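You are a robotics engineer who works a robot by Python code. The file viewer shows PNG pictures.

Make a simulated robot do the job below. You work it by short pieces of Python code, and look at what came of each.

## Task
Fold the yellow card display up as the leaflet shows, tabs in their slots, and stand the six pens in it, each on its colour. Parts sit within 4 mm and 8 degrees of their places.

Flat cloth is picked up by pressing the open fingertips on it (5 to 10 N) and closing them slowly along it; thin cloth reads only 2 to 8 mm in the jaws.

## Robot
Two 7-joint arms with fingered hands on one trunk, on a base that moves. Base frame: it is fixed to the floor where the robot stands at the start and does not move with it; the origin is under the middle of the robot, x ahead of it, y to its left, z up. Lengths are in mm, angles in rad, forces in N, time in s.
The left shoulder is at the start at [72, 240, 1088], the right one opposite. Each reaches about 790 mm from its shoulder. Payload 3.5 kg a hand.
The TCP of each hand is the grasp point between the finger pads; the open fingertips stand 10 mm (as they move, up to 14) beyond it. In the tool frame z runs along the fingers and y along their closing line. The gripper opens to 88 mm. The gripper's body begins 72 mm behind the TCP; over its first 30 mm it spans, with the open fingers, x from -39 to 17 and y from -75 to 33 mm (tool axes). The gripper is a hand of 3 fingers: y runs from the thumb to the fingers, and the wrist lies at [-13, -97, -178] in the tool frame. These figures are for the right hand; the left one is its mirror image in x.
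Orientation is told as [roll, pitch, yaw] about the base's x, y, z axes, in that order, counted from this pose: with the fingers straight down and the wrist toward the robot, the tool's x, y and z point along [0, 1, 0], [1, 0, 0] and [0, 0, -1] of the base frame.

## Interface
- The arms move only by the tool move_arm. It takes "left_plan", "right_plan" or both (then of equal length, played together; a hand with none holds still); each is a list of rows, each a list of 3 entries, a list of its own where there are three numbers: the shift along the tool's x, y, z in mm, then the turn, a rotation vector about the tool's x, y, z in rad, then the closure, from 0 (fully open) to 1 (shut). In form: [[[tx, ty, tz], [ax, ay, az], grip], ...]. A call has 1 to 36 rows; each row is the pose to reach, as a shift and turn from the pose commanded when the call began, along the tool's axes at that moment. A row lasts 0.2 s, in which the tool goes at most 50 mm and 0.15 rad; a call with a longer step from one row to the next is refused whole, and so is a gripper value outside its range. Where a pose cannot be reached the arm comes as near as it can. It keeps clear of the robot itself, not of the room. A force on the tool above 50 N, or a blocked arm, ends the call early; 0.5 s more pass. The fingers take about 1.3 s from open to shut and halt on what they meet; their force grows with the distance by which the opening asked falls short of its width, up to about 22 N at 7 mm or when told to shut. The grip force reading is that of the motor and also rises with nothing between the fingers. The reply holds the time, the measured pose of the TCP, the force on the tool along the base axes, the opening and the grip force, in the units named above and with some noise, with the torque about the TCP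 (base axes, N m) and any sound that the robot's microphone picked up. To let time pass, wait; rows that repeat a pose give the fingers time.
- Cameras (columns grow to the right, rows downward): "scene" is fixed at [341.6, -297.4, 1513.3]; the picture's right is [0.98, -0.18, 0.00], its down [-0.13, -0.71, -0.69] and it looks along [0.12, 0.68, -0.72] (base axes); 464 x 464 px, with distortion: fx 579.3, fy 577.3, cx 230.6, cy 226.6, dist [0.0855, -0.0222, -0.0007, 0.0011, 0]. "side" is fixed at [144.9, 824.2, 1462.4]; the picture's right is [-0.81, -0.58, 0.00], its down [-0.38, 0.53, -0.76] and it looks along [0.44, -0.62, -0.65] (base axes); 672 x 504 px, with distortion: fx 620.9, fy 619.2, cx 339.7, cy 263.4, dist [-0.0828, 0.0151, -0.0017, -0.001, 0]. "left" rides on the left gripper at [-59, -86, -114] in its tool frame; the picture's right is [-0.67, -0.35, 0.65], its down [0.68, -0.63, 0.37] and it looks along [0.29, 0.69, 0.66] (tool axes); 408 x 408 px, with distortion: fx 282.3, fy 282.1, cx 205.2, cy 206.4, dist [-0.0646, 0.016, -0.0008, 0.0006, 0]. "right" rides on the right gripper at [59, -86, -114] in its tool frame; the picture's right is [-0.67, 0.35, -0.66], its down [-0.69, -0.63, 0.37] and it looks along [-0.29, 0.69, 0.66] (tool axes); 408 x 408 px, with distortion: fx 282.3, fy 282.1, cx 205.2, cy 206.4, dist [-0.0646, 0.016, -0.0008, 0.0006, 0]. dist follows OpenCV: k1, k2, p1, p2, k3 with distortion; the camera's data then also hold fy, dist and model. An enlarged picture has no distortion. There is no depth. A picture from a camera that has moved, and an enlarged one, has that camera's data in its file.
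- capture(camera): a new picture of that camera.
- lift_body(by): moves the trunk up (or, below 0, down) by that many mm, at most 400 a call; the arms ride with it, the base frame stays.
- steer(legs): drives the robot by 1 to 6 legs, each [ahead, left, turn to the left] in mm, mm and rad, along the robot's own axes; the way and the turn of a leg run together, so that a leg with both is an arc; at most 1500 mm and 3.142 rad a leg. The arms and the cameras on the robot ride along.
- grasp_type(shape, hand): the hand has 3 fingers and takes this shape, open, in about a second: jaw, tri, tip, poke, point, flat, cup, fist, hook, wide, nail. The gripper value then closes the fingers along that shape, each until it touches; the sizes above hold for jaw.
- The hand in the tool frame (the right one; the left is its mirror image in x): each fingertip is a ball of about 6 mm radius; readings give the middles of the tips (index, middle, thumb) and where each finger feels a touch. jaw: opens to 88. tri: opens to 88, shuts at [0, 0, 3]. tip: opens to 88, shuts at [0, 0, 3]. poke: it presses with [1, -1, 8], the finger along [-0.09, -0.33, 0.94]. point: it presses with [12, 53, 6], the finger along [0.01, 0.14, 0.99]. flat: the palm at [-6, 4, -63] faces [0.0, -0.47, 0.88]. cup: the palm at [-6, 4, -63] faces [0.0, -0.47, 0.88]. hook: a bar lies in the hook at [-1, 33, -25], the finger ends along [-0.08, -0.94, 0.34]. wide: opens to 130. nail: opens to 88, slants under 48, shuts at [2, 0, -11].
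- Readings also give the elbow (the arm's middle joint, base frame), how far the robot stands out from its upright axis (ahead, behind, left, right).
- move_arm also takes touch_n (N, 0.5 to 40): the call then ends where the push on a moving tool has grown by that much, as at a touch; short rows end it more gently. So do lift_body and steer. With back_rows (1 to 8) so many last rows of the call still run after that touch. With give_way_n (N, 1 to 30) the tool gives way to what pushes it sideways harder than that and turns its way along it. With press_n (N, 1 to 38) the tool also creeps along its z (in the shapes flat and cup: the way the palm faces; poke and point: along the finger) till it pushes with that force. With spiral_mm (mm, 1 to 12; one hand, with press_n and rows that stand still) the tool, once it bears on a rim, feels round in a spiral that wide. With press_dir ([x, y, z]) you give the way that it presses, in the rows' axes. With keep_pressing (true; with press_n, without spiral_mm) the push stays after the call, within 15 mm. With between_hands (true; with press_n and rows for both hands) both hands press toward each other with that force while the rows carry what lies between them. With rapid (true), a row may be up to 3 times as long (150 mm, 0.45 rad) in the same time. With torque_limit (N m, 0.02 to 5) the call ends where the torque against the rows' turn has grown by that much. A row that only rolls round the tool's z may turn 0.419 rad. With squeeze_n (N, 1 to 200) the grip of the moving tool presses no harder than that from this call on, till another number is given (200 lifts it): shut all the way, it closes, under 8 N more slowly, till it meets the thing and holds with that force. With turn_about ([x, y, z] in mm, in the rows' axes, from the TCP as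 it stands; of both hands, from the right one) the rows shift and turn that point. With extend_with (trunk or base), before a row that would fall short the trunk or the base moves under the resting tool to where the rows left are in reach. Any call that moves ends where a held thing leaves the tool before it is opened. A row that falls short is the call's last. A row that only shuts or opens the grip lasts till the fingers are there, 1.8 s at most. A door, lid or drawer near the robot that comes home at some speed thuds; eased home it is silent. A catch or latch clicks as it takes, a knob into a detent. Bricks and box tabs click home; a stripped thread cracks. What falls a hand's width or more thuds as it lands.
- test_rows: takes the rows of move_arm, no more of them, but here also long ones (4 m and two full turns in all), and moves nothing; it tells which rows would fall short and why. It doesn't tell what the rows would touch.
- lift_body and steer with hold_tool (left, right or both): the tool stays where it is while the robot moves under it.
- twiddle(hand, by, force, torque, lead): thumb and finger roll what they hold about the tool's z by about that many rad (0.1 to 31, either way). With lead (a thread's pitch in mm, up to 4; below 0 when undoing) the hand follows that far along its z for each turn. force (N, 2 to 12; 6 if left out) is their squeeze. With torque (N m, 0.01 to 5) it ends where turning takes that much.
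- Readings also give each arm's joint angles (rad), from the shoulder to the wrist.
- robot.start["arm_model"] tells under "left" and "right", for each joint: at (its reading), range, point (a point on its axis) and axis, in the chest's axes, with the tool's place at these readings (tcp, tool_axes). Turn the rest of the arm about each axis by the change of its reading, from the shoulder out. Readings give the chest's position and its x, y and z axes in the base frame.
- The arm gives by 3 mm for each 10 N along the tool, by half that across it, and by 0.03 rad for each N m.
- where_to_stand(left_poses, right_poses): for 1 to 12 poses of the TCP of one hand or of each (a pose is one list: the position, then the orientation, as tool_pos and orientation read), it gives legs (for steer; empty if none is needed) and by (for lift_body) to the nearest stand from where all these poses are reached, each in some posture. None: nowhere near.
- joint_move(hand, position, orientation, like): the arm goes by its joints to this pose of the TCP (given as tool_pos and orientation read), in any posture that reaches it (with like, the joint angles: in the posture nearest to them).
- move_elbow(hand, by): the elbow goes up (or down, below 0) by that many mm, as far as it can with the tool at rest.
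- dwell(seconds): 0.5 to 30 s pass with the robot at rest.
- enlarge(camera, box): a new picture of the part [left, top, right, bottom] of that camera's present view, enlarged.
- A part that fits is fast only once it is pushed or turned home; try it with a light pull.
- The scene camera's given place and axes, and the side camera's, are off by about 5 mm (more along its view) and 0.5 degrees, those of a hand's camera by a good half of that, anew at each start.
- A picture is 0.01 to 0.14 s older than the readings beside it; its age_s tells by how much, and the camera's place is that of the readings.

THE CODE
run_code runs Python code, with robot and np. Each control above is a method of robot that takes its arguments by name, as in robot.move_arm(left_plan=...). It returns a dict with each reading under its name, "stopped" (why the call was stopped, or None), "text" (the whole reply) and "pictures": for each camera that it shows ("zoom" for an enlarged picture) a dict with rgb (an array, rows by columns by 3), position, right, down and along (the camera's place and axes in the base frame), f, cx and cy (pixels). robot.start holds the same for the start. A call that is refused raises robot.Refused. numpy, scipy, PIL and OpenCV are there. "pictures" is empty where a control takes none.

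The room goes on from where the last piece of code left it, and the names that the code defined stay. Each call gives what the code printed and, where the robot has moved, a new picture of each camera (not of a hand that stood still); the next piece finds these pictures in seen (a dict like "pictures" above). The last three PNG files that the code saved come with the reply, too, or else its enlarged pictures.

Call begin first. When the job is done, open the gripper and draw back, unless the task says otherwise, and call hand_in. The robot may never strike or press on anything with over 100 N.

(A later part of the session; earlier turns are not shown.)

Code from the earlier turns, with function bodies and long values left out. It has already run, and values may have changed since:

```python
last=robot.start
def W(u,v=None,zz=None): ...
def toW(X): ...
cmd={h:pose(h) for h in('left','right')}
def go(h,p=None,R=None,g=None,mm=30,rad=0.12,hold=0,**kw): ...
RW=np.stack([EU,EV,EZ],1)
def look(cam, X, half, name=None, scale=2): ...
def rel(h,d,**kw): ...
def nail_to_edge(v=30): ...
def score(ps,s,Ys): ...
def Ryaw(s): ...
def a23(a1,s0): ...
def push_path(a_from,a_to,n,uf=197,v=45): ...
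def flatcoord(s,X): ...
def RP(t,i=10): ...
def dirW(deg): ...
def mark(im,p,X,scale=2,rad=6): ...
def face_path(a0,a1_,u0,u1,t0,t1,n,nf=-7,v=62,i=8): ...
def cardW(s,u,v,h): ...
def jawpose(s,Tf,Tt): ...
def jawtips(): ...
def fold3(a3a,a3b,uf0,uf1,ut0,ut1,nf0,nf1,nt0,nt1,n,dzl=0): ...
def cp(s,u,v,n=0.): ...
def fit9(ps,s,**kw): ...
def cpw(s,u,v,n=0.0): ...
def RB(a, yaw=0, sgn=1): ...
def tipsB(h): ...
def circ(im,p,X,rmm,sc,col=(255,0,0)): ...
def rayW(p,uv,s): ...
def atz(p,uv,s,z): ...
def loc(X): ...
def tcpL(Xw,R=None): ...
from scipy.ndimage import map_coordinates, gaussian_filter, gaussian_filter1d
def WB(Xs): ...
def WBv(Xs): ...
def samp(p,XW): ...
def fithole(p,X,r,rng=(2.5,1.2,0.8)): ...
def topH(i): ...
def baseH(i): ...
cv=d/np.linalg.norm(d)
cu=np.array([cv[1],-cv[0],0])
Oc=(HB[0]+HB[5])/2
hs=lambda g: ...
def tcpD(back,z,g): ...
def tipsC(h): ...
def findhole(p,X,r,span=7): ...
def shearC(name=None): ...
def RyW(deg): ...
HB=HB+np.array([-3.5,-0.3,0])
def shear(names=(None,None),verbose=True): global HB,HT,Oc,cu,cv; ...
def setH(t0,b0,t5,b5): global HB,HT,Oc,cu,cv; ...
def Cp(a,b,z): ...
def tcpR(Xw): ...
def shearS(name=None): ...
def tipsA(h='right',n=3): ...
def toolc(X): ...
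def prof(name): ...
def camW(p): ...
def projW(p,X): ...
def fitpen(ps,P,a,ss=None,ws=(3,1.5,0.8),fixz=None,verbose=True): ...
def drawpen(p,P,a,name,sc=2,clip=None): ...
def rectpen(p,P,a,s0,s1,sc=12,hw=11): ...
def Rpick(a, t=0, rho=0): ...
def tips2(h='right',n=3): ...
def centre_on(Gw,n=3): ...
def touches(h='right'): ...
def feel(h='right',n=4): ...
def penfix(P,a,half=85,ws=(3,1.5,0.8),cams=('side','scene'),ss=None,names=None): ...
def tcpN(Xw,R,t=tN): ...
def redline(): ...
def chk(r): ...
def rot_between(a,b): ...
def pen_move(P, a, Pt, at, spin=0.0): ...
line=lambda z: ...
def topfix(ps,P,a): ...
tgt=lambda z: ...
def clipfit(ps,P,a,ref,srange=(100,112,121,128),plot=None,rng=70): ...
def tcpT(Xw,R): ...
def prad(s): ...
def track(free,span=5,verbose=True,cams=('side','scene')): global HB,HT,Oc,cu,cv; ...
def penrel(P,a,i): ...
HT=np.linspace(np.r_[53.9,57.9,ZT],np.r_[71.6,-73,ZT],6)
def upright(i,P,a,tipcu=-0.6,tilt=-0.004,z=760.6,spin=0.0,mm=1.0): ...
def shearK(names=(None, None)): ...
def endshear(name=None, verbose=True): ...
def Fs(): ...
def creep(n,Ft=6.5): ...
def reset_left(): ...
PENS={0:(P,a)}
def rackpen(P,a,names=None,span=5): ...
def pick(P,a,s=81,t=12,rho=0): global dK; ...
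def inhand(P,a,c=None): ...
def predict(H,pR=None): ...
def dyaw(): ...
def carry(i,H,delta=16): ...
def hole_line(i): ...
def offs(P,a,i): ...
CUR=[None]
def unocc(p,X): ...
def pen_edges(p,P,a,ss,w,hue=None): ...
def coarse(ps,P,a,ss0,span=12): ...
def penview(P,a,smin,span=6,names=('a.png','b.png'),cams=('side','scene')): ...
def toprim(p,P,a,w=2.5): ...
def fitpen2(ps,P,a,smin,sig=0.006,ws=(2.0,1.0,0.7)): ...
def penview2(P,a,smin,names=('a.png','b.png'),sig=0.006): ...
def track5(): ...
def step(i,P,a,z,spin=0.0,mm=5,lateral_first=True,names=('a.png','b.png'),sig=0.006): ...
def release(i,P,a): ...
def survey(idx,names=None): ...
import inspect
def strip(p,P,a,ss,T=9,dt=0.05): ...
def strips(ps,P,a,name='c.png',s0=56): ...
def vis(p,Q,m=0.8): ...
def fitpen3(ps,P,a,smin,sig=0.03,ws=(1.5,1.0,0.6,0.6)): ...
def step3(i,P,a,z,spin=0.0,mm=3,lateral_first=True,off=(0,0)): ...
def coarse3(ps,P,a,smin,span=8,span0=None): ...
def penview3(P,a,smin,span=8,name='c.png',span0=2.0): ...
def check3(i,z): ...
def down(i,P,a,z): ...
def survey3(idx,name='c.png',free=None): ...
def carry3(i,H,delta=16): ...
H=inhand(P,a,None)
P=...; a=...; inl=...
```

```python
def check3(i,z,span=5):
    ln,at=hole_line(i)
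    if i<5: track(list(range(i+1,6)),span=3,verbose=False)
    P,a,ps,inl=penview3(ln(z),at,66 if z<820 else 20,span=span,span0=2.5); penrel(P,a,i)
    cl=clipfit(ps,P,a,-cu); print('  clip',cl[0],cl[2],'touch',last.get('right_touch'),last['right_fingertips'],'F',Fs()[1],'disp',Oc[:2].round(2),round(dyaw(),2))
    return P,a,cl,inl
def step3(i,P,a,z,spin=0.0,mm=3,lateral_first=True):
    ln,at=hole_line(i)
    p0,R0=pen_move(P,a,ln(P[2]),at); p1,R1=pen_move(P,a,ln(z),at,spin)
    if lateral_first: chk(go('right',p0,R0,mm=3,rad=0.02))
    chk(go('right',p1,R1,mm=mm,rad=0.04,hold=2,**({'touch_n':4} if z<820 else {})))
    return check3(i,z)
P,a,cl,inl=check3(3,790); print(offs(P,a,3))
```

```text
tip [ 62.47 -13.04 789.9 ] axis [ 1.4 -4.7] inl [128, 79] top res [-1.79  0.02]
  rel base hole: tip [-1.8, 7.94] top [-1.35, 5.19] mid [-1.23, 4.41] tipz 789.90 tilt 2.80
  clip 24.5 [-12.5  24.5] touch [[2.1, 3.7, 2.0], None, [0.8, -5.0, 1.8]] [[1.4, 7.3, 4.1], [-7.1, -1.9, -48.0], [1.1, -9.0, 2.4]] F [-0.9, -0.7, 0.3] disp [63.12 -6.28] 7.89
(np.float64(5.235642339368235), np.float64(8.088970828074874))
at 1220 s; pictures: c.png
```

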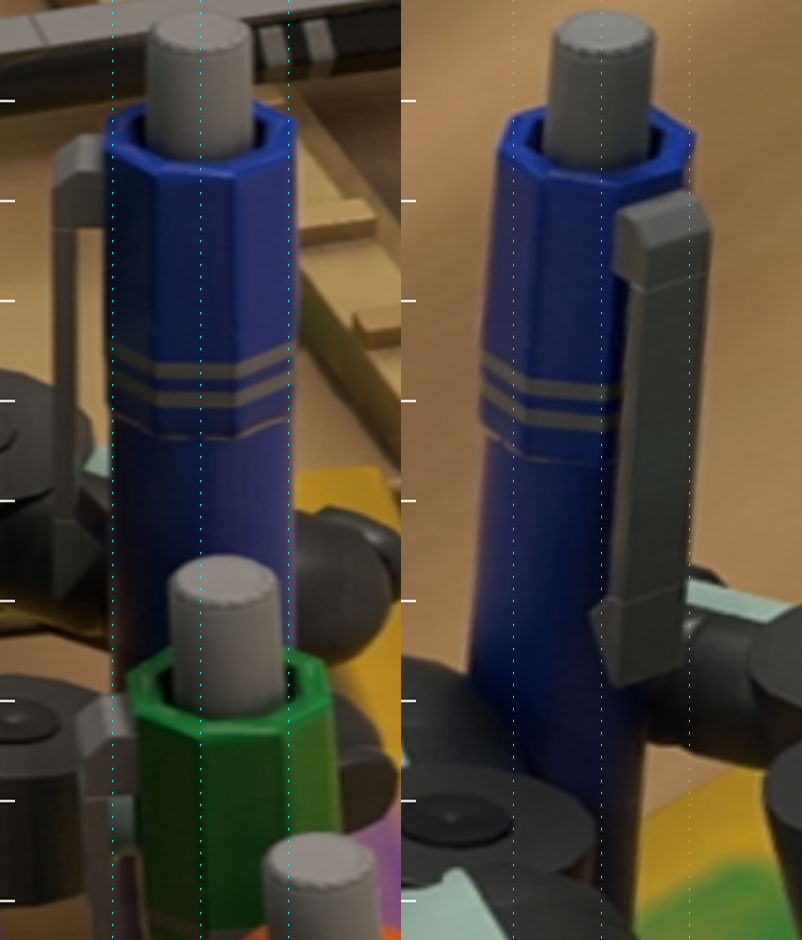

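```python
def coarse3(ps,P,a,smin,span=8,span0=None):
    ss=np.r_[np.arange(smin,109,0.7),np.arange(112,133,0.5),np.arange(140.5,146.1,0.2)]; planes=[]
    for k,p in enumerate(ps):
        C=camW(p); X=P+ss[:,None]*a; n=np.cross(a,X-C); n/=np.linalg.norm(n,axis=1)[:,None]
        t=np.arange(-span-7,span+7,0.1); G=X[:,None,:]+n[:,None,:]*t[None,:,None]; I=np.sqrt(samp(p,G)+4)
        g=gaussian_filter1d(I,3,axis=1,order=1,mode='nearest')*2; m=np.minimum(np.linalg.norm(g-0.6*g.mean(2,keepdims=True),axis=2),0.3 if k==0 else 0.8)
        v=np.repeat(vis(p,G[:,::5].reshape(-1,3),1.5).reshape(len(ss),-1),5,1)[:,:len(t)]; m=np.where(v,m,0.06)
        o=np.arange(-span,span+.01,0.15); w=(ss-ss[0])/(ss[-1]-ss[0])
        o0=o if span0 is None else o[abs(o)<=span0]
        O=o0[:,None,None]*(1-w)+o[None,:,None]*w; j=np.arange(len(ss)); r=prad(ss)
        ix=lambda T:np.clip(np.round((T-t[0])/0.1).astype(int),0,len(t)-1)
        A_,B_=m[j,ix(O-r)],m[j,ix(O+r)]
        if k==1: B_=np.where((ss>84)&(ss<137),A_,B_)
        S=(A_+B_+1.5*np.minimum(A_,B_)).sum(2)
        k0,k1=np.unravel_index(S.argmax(),S.shape)
        planes.append((C,X[0]+n[0]*o0[k0],X[-1]+n[-1]*o[k1]))
    ends=[]
    for s in (ss[0],ss[-1]):
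        A=[a];b=[a@(P+a*s)]
        for C,Q0,Q1 in planes:
            nn=np.cross(Q0-C,Q1-C); nn/=np.linalg.norm(nn); A.append(nn); b.append(nn@C)
        ends.append(np.linalg.lstsq(np.array(A),np.array(b),rcond=None)[0])
    a2=ends[1]-ends[0]; a2/=np.linalg.norm(a2)
    return ends[0]-a2*ss[0],a2
src=inspect.getsource(fitpen3).replace("E=[e for e,o in zip(E,ok) if o];","E=[e for e,o in zip(E,ok) if o and not (k==1 and e[1]>0 and 84<e[0]<137)];")
exec(src)
P,a,cl,inl=check3(3,790); print(offs(P,a,3))
```

```text
tip [ 64.56 -19.14 789.71] axis [-0.  -0.4] inl [131, 125] top res [-1.82  0.02]
  rel base hole: tip [-0.31, 0.33] top [-0.35, 0.09] mid [-0.36, 0.02] tipz 789.71 tilt 0.25
  clip 12.5 [35.  12.5] touch [[2.1, 3.7, 2.0], None, [0.8, -5.0, 1.8]] [[1.4, 7.3, 4.1], [-7.1, -1.9, -48.0], [1.1, -9.0, 2.4]] F [-0.9, -0.7, 0.3] disp [63.11 -6.28] 7.9
(np.float64(0.1727553719937186), np.float64(0.4465153611122795))
at 1220 s; pictures: c.png
```

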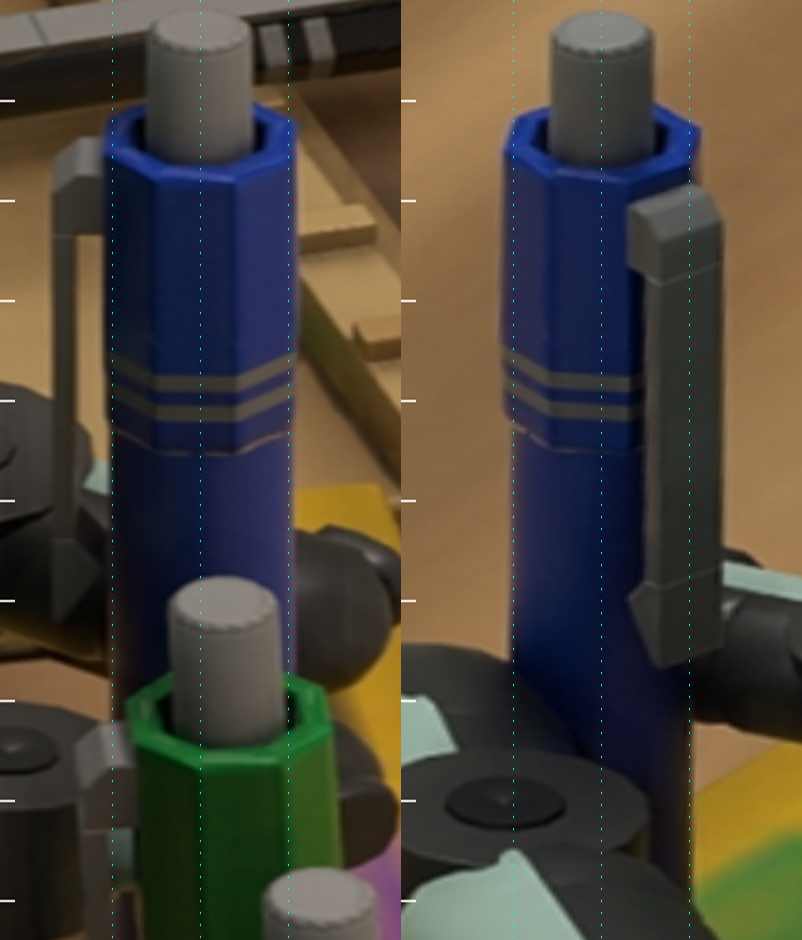

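```python
P,a,cl,inl=step3(3,P,a,764.5,mm=5,lateral_first=False); print(offs(P,a,3))
if offs(P,a,3)[1]<1.8:
    P,a,cl,inl=down(3,P,a,760.7); print(offs(P,a,3))
```

```text
tip [ 66.05 -19.67 765.12] axis [-1.3  0.6] inl [91, 120] top res [-0.17  0.15]
  rel base hole: tip [1.08, -0.55] top [0.4, -0.1] mid [0.21, 0.03] tipz 765.12 tilt 0.82
  clip 13.0 [33.  12.5] touch [[2.3, 3.5, 2.1], None, [0.9, -4.7, 1.7]] [[1.4, 7.3, 4.1], [-7.1, -1.9, -48.0], [1.1, -9.0, 2.4]] F [-0.6, 0.8, -0.2] disp [63.15 -6.28] 7.86
(np.float64(0.9044440839493072), np.float64(1.2003770781851413))
tip [ 65.33 -22.25 762.58] axis [-3.3  3. ] inl [71, 121] top res [-0.01  0.01]
  rel base hole: tip [0.03, -2.92] top [-1.63, -0.98] mid [-2.09, -0.44] tipz 762.58 tilt 2.56
  clip 14.0 [32.5 14. ] touch [[2.4, 4.1, 2.1], None, [-0.2, -5.2, 1.0]] [[1.7, 6.7, 3.7], [-7.1, -1.9, -48.0], [-0.7, -9.3, 2.6]] F [1.0, 0.9, 3.0] disp [63.14 -6.39] 7.89
(np.float64(1.4943000933782082), np.float64(2.8859659693568407))
at 1223 s; pictures: scene, right, side, c.png
```

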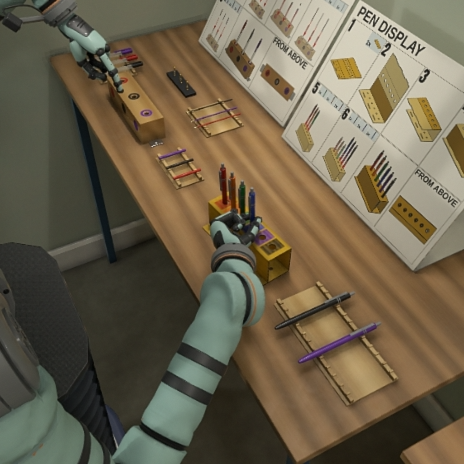

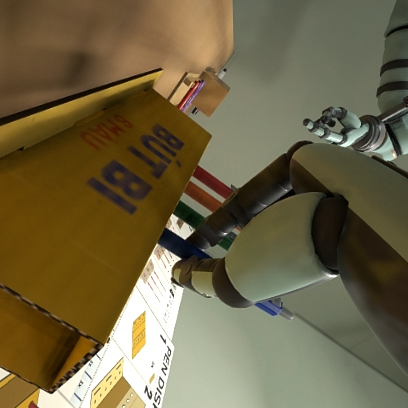

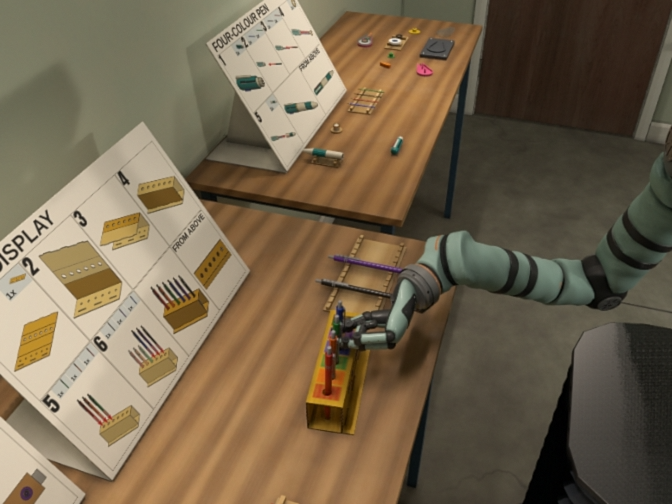

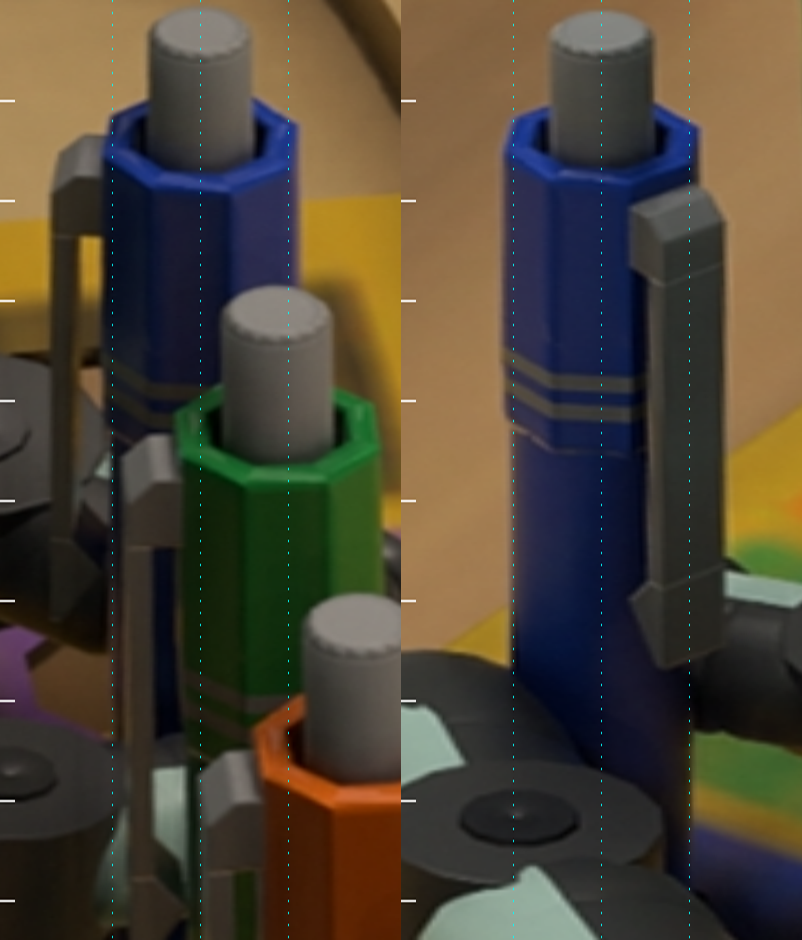

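```python
chk(rel('right',[0,0,2.5],mm=1.5,hold=3))
P,a,cl,inl=check3(3,764,span=7); print(offs(P,a,3))
for k in range(3):
    if offs(P,a,3)[1]<0.7: break
    P,a,cl,inl=step3(3,P,a,763.6,lateral_first=False); print(offs(P,a,3))
```

```text
tip [ 63.04 -16.04 763.13] axis [ 0.2 -5.5] inl [84, 123] top res [-0.07  0.08]
  rel base hole: tip [-1.41, 3.7] top [-1.74, 0.55] mid [-1.83, -0.33] tipz 763.13 tilt 3.18
  clip 14.5 [33.5 14.5] touch [[2.3, 4.0, 0.9], None, [0.7, -4.0, 0.8]] [[1.2, 5.9, 5.1], [-7.1, -1.9, -48.0], [0.9, -10.2, 3.0]] F [-0.8, 0.5, -0.4] disp [63.14 -6.37] 7.89
(np.float64(1.3522874875271076), np.float64(3.9158132970504704))
tip [ 64.57 -19.07 763.98] axis [-0.9 -0.5] inl [80, 119] top res [-0.11  0.1 ]
  rel base hole: tip [-0.2, 0.33] top [-0.76, 0.1] mid [-0.92, 0.03] tipz 763.98 tilt 0.61
  clip 14.5 [33.5 14.5] touch [[1.9, 4.7, 1.9], None, [0.7, -4.7, 1.3]] [[1.2, 5.9, 5.1], [-7.1, -1.9, -48.0], [0.9, -10.2, 3.0]] F [-0.1, 0.9, 0.6] disp [63.05 -6.33] 7.85
(np.float64(0.2828695555191854), np.float64(0.3928288851649032))
at 1225 s; pictures: scene, right, side, c.png
```

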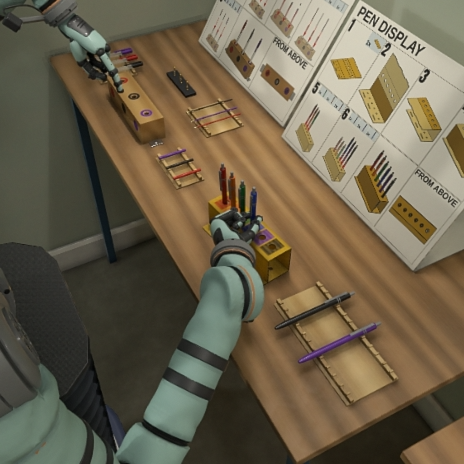

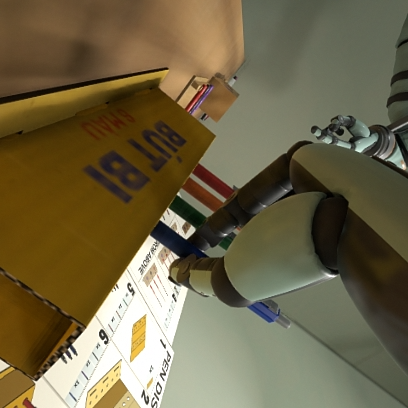

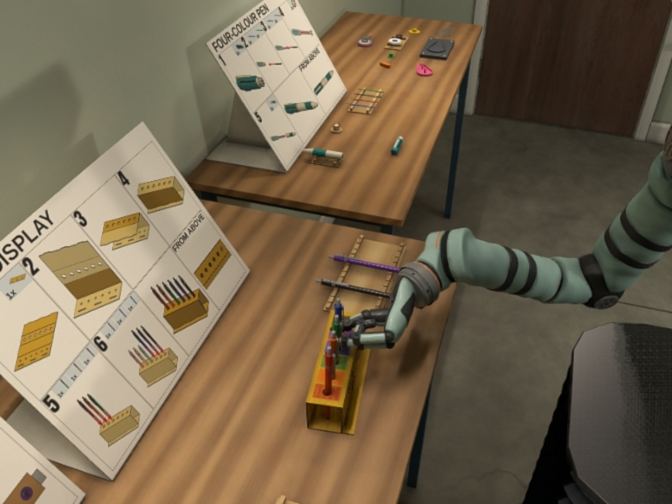

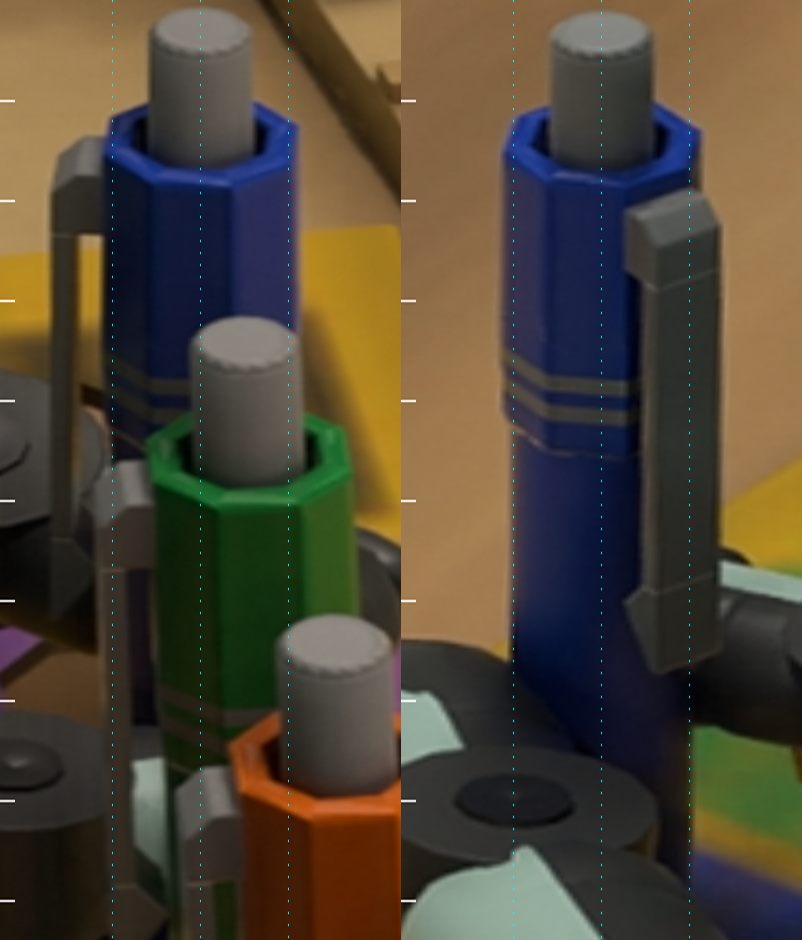

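```python
chk(rel('right',[0,0,-3.3],mm=1.1,hold=2,touch_n=4))
P,a,cl,inl=check3(3,760.7,span=7); print(offs(P,a,3))
```

```text
tip [ 65.23 -20.02 760.59] axis [-1.4  1.5] inl [73, 120] top res [ 0. -0.]
  rel base hole: tip [0.28, -0.7] top [-0.39, 0.28] mid [-0.58, 0.56] tipz 760.59 tilt 1.20
  clip 15.0 [33. 15.] touch [[0.6, 2.4, 1.6], None, [0.3, -5.1, 0.1]] [[1.2, 5.9, 5.1], [-7.1, -1.9, -48.0], [0.9, -10.2, 3.0]] F [0.2, -0.4, -0.9] disp [63.06 -6.33] 7.84
(np.float64(0.3090346099229223), np.float64(0.7338764091922794))
at 1227 s; pictures: scene, right, side, c.png
```

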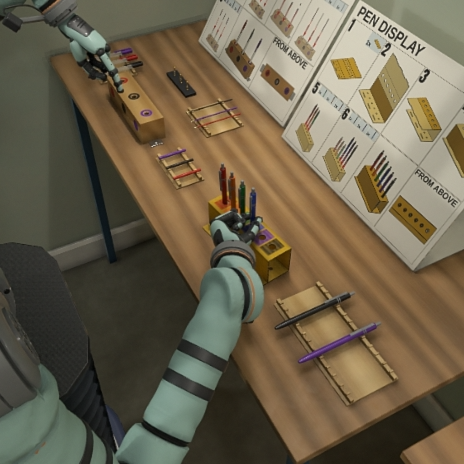

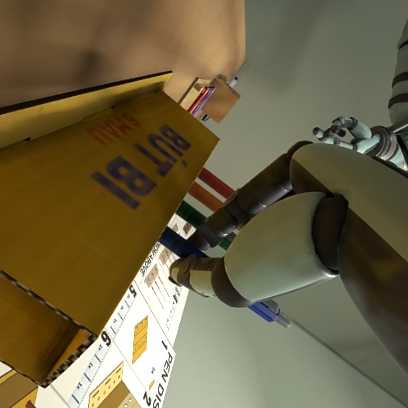

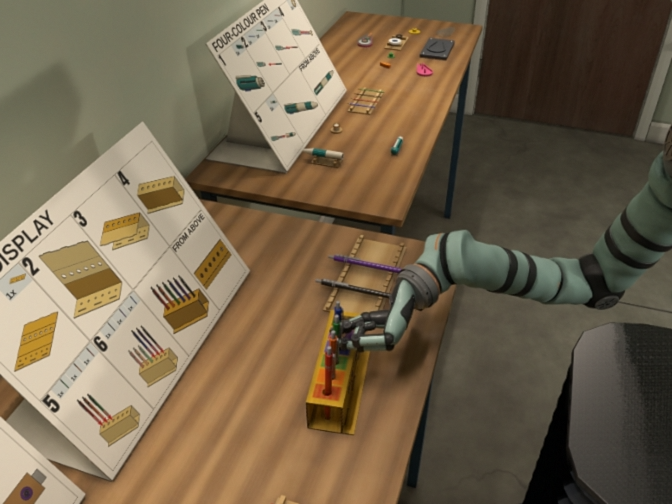

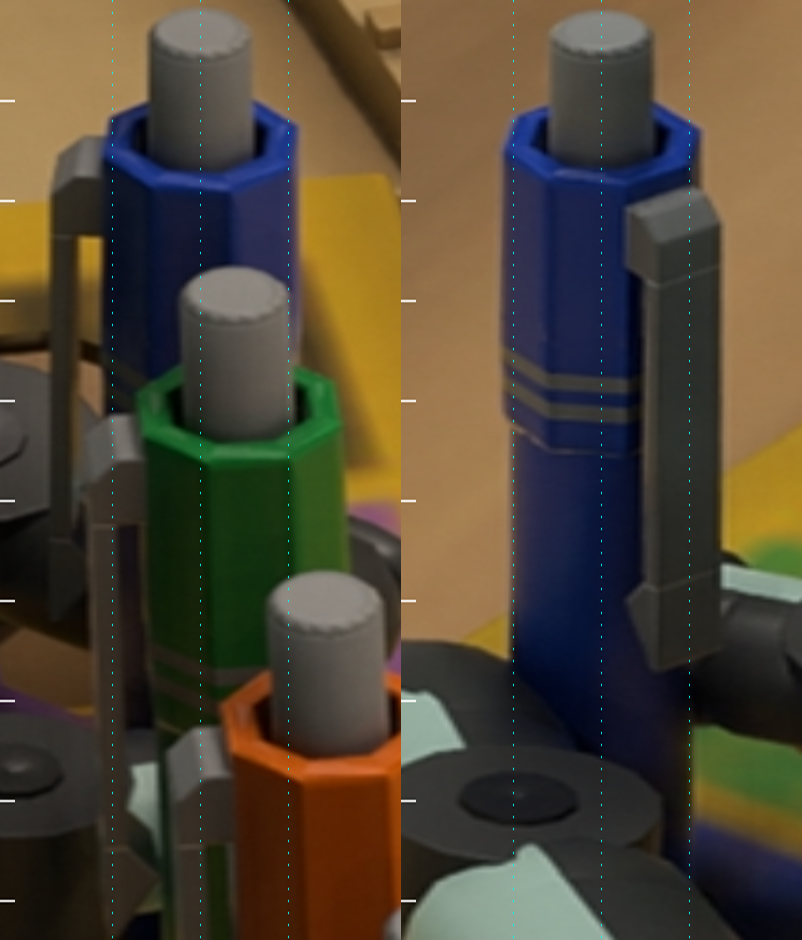

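```python
ln,at=hole_line(3)
p1,R1=pen_move(P,a,P+[0,0,-0.2],a,-14.0); chk(go('right',p1,R1,mm=2,rad=0.03,hold=2,touch_n=4))
P,a,cl,inl=check3(3,760.5,span=7); print(offs(P,a,3))
```

```text
tip [ 66.37 -19.18 760.27] axis [-2.  -0.3] inl [69, 104] top res [ 0.04 -0.04]
  rel base hole: tip [1.54, 0.8] top [0.37, 0.81] mid [0.04, 0.82] tipz 760.27 tilt 1.18
  clip -0.5 [-7.  0.] touch [[2.0, 2.6, 0.5], None, [0.9, -5.4, 1.3]] [[1.2, 5.9, 5.1], [-7.1, -1.9, -48.0], [0.9, -10.2, 3.0]] F [-0.5, -0.1, 0.8] disp [63.13 -7.16] 7.91
(np.float64(1.1836171917110294), np.float64(1.7192308332478745))
at 1229 s; pictures: scene, right, side, c.png
```

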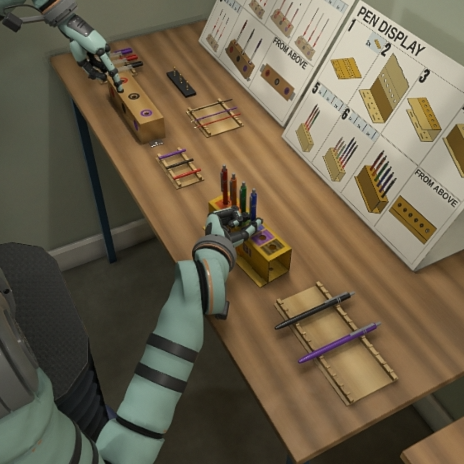

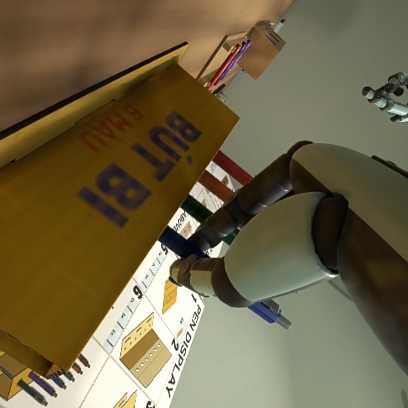

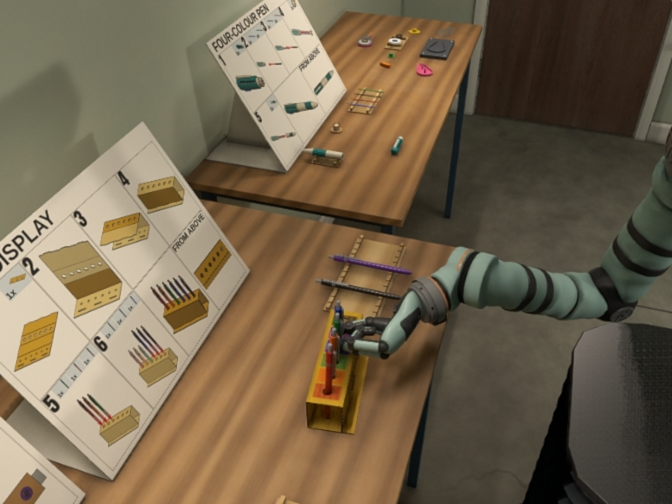

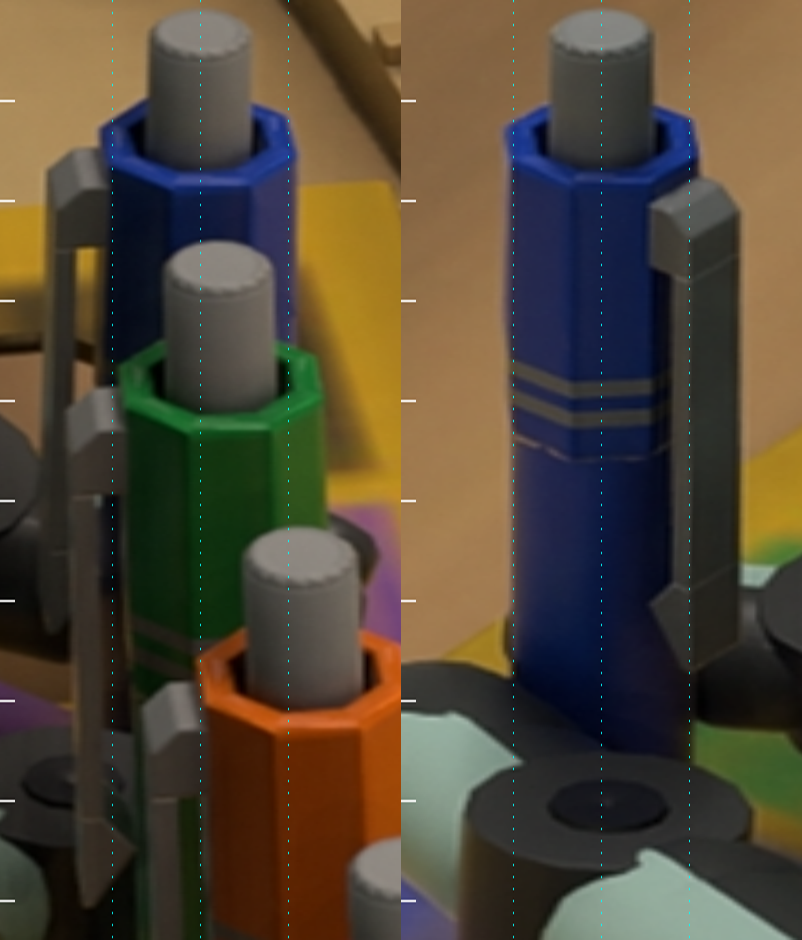

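```python
def release3(i,P,a):
    r=rel('right',-cv*1.0,g=0.85,hold=3); print(last.get('right_touch'),last['right_grip_width'],last['right_fingertips'])
    p,R=cmd['right']; zW=RW.T@R[:,2]; zh=zW*[1,1,0]; zh/=np.linalg.norm(zh)
    chk(rel('right',-zh*28,mm=4))
    chk(rel('right',-zh*25+[0,0,40]-cv*15,mm=15))
    p=toW(cmd['right'][0])
    chk(go('right',W(0,min(p[1]-90,-130),935),RB(45,5),g=0.81))
    PENS[i]=(P,a); CUR[0]=None
r=go('right',g=0.85,hold=3); print(last.get('right_touch'),last['right_grip_width'],last['right_fingertips'])
release3(3,P,a)
def survey3(idx,name='c.png',free=None):
    if free is None: free=list(range(max(PENS)+1,6))
    if free: track(free,span=4)
    for j in idx:
        CUR[0]=j; P0=np.r_[(HB[j]+cu*0.2)[:2],760.2]; a0=np.array([0,0,1.])-0.035*cu; a0/=np.linalg.norm(a0)
        print(j,end=' '); P,a,ps,inl=penview3(P0,a0,62,span=8,name=name if j==idx[-1] else None,span0=3.0)
        penrel(P,a,j); cl=clipfit(ps,P,a,-cu); print('  clip',cl[0],cl[2]); PENS[j]=(P,a)
    CUR[0]=None
P,a,cl,inl=rackpen(np.array([10.7,-251.85,776.4]),np.array([1.,0,0]),('a.png','b.png'))
Pp,ap=P,a
go('right',W(95,-230,890),RB(-12))
survey3([0,1,2,3])
```

```text
None 13.7 [[1.2, 12.4, 2.2], [-8.1, -4.5, -40.7], [0.9, -14.2, 2.5]]
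None 13.7 [[1.2, 12.4, 2.2], [-6.3, -2.9, -39.6], [0.9, -14.2, 2.5]]
pen tip [  10.7  -251.82  776.41] axis [1. 0. 0.] inl [137, 139] med 0.05
clip 0.5 [ 1.  -0.5]
display [63.32 -6.67] yaw 7.89 n 2 maxres 0.10
0 tip [ 54.6   57.74 760.05] axis [-3.1 -1.1] inl [160, 154] top res [-0.11  0.09]
  rel base hole: tip [0.18, -0.77] top [-1.64, -1.13] mid [-2.15, -1.23] tipz 760.05 tilt 1.86
  clip 2.0 [10.   0.5]
1 tip [ 57.66  30.67 759.88] axis [-2.8 -0.2] inl [80, 151] top res [-0.42  0.08]
  rel base hole: tip [-0.51, -1.69] top [-2.08, -1.56] mid [-2.52, -1.52] tipz 759.88 tilt 1.58
  clip 2.5 [2.  2.5]
2 tip [ 64.61  10.21 762.56] axis [ -9. -12.] inl [45, 114] top res [ 0.02 -1.34]
  rel base hole: tip [3.76, 3.56] top [-2.31, -2.59] mid [-4.02, -4.32] tipz 762.56 tilt 8.62
  clip 14.0 [-6.5 14. ]
3 tip [ 68.05 -15.9  760.34] axis [-5.5 -1.6] inl [72, 156] top res [ 0. -0.]
  rel base hole: tip [3.38, 3.35] top [0.12, 2.9] mid [-0.8, 2.78] tipz 760.34 tilt 3.30
  clip -1.5 [63.  -1.5]
at 1239 s; pictures: scene, right, side, a.png, b.png, c.png
```

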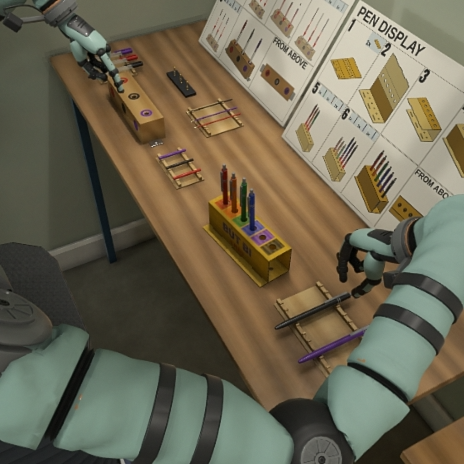

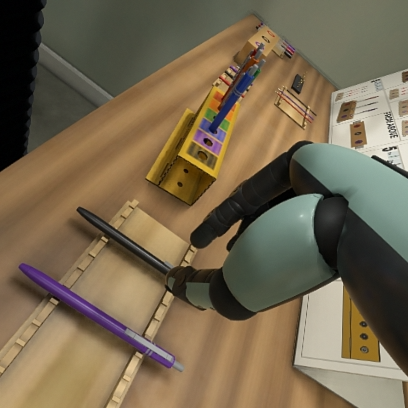

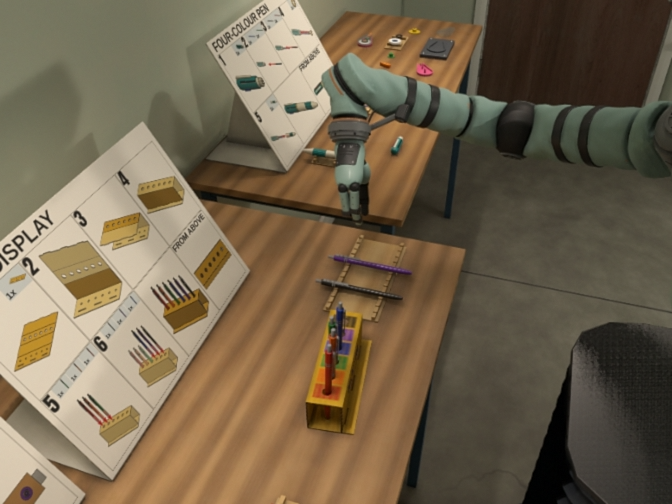

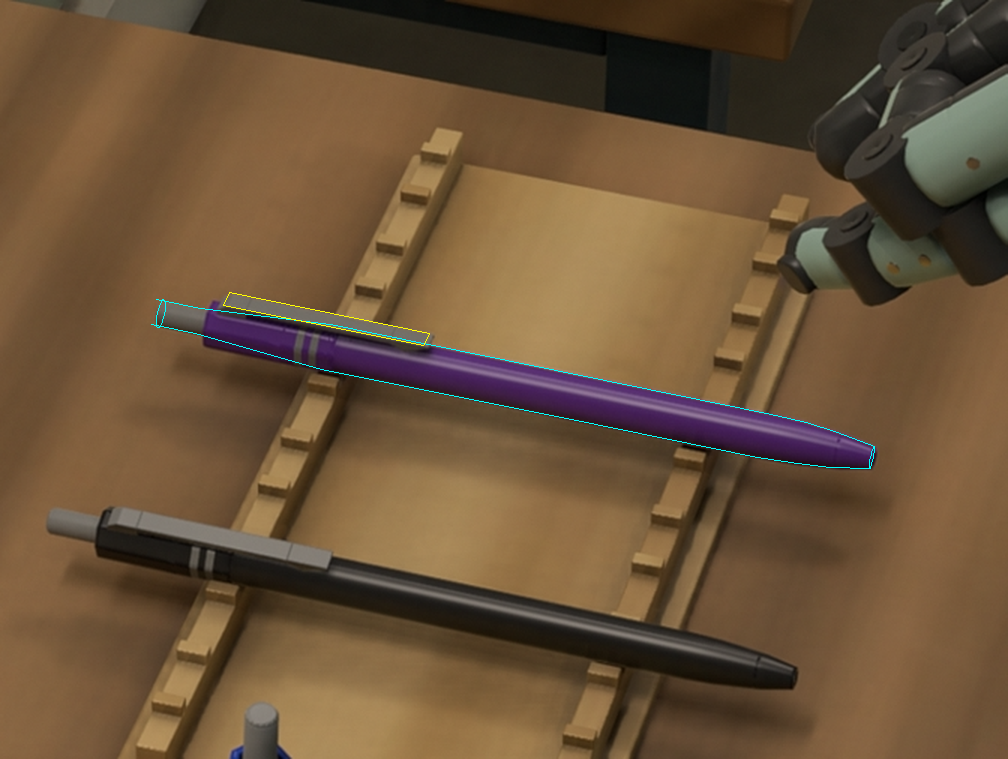

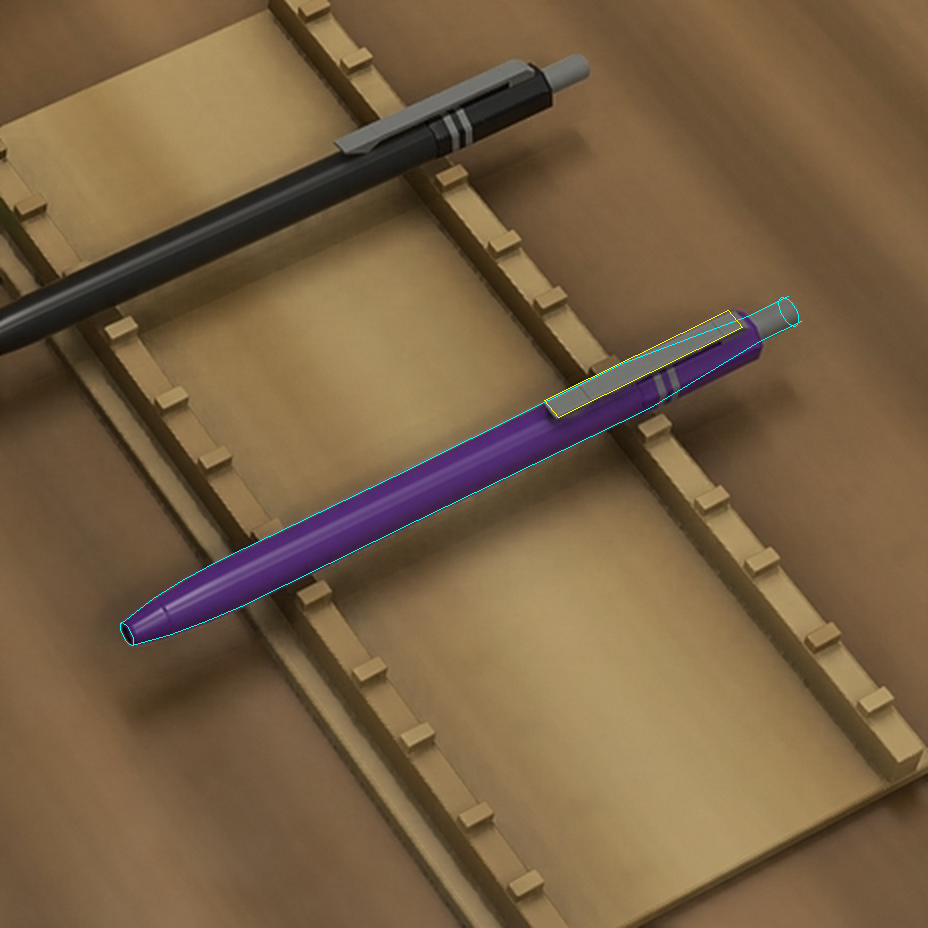

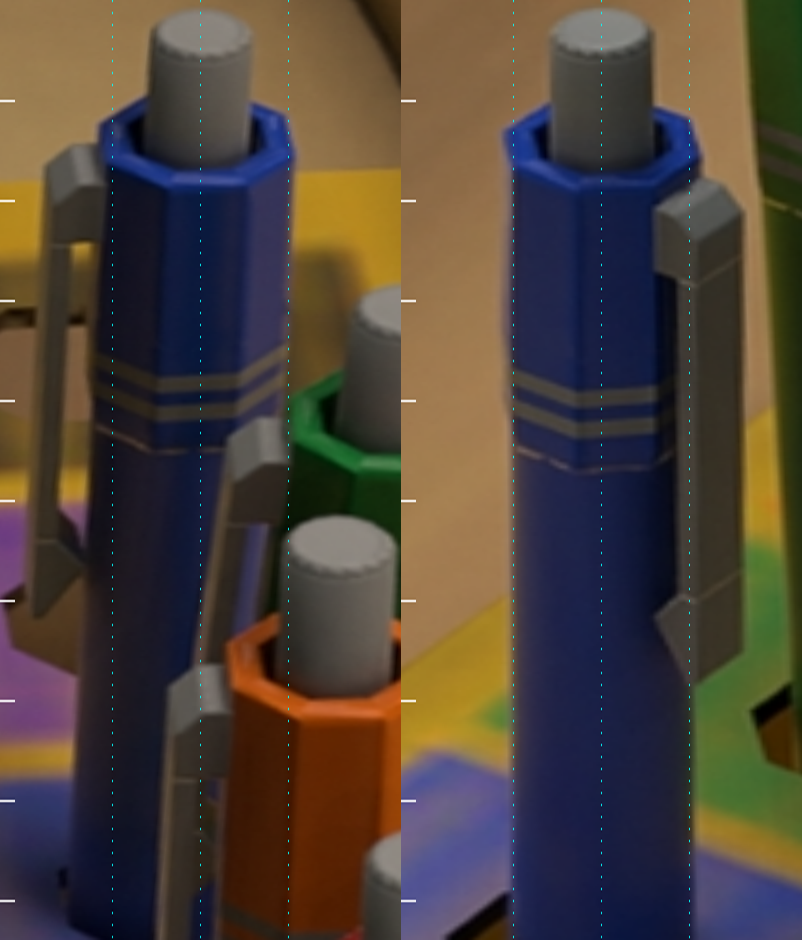

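```python
def refit(j,lean,name='c.png',span=6):
    CUR[0]=j; P0=np.r_[HB[j][:2],760.2]; a0=np.array([0,0,1.])+lean[0]*cu+lean[1]*cv; a0/=np.linalg.norm(a0)
    print(j,end=' '); P,a,ps,inl=penview3(P0,a0,62,span=span,name=name,span0=2.5)
    penrel(P,a,j); cl=clipfit(ps,P,a,-cu); print('  clip',cl[0],cl[2]); PENS[j]=(P,a); CUR[0]=None
PENS[3]=(np.r_[HB[3][:2],760.2],np.array([0,0,1.])-0.035*cu)
refit(2,(0.02,0.0),'c.png',span=8); refit(3,(-0.035,0),None)
X=W(*((HT[1]+HT[2])/2+[0,0,50])); look('scene',X,75,'a.png'); look('side',X,75,'b.png')
```

```text
2 tip [ 62.37   7.82 760.12] axis [0.1 1.8] inl [63, 158] top res [-0.04  0.04]
  rel base hole: tip [1.05, 1.35] top [1.22, 2.33] mid [1.26, 2.61] tipz 760.12 tilt 1.00
  clip 3.0 [10.5  2.5]
3 tip [ 65.42 -20.6  760.19] axis [-3.7  1.7] inl [128, 156] top res [-0.04  0.03]
  rel base hole: tip [0.14, -0.92] top [-1.81, 0.35] mid [-2.36, 0.71] tipz 760.19 tilt 2.34
  clip 6.0 [ 9. -1.]
at 1239 s; pictures: c.png, a.png, b.png
```

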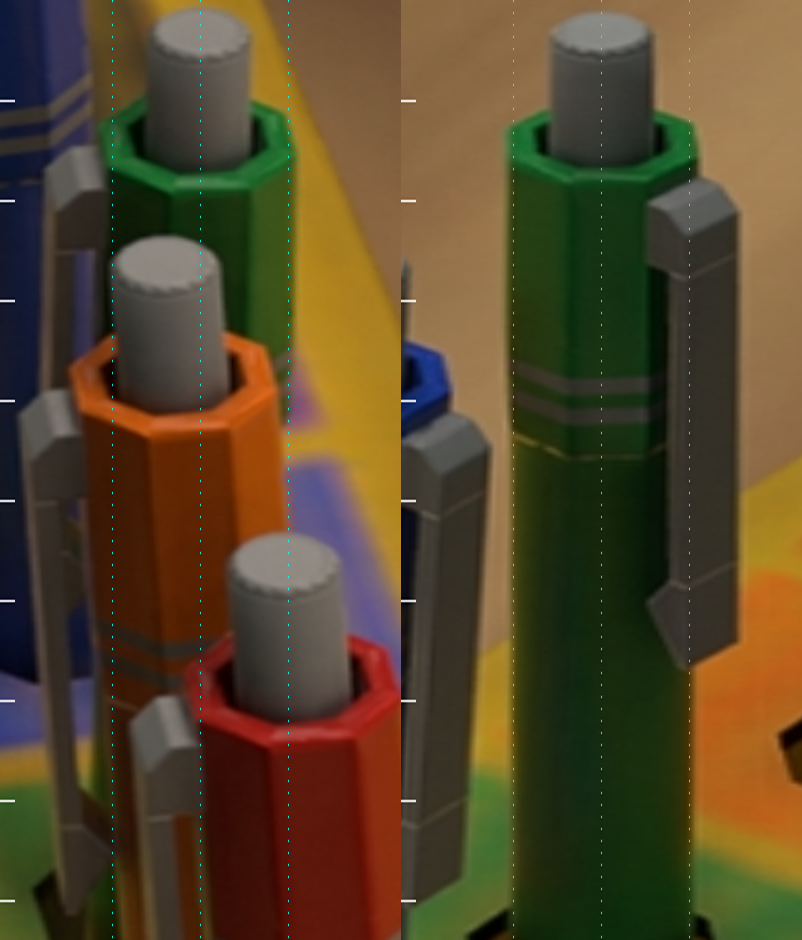

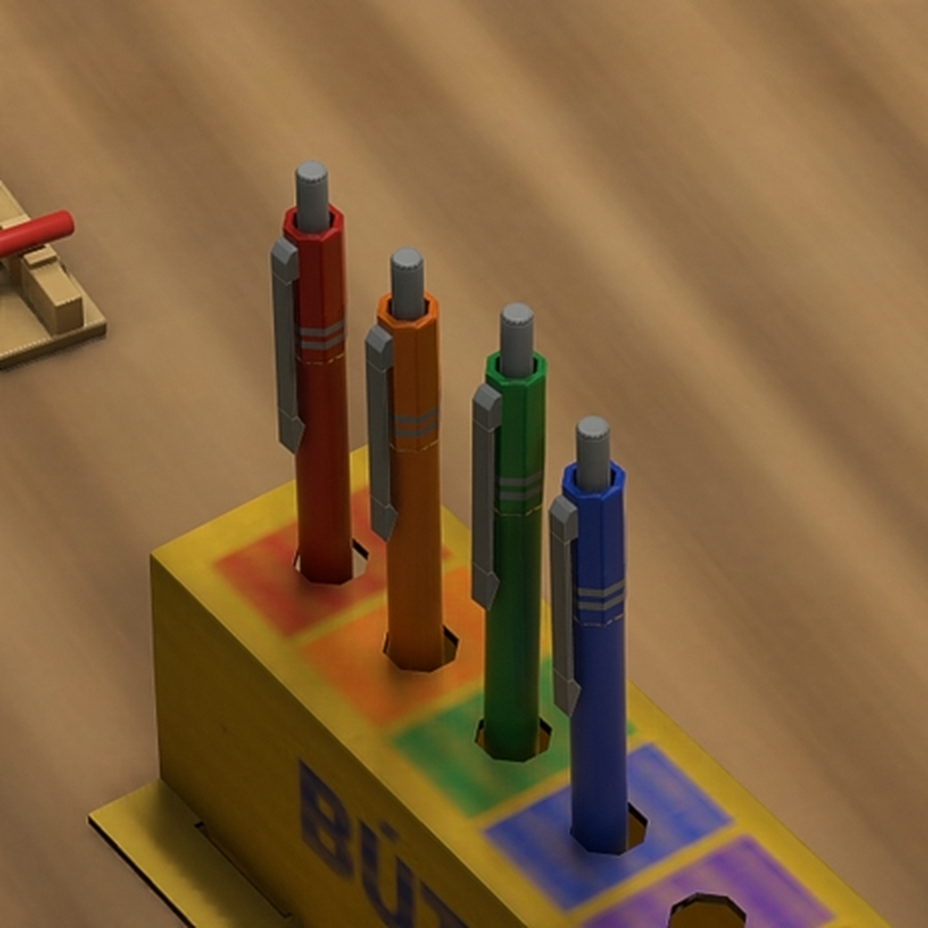

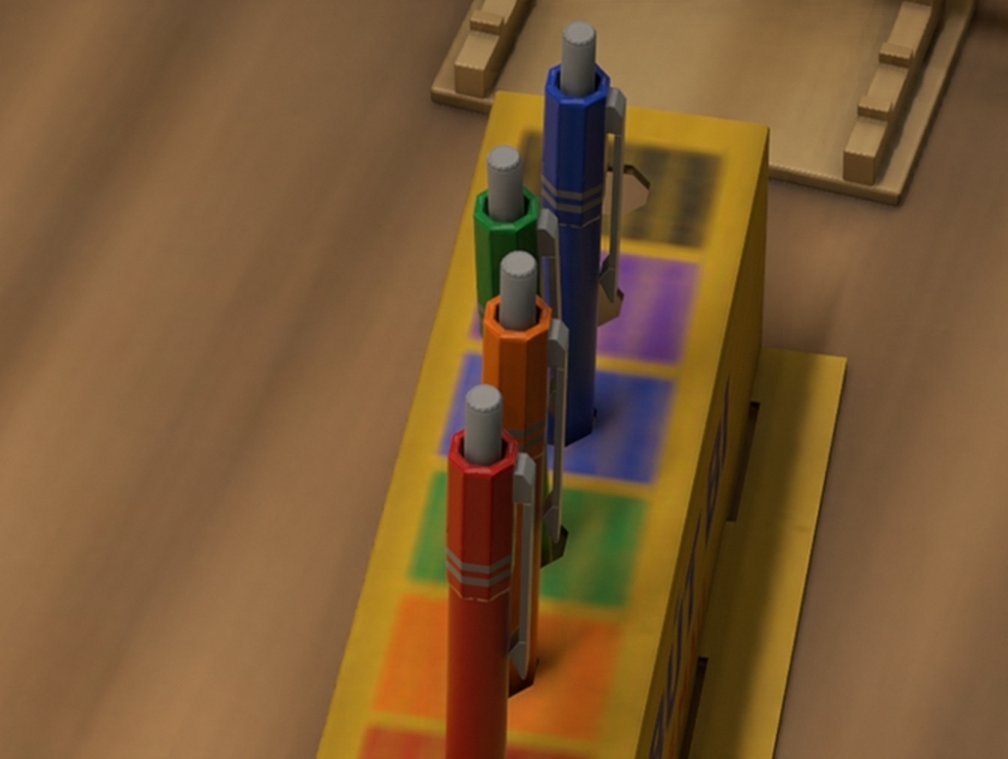

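```python
P,a=Pp,ap
f=pick(P+[0,0,-0.1],a,s=80,rho=10)
P,a,cl,inl=rackpen(P+[0,0,4],a,('a.png','b.png'),span=8); print(P,a,inl)
```

```text
err [-0.1 -0.4  0.7] None
err [-0.1 -0.4  0.6]
t 1248.8 touch [[1.1, 4.0, 2.6], [0.2, -6.1, 1.8]] tips [[1.4, 7.2, 3.7], [-0.1, -11.0, 1.8]] dz [-1.05  0.02] w 5.8 gf 5.6
pen tip [  10.69 -255.83  781.64] axis [ 1.    0.03 -0.01] inl [123, 93] med 0.05
clip -2.0 [-3.  5.]
[  10.69 -255.83  781.64] [ 1.    0.03 -0.01] [123, 93]
at 1249 s; pictures: scene, right, side, a.png, b.png
```

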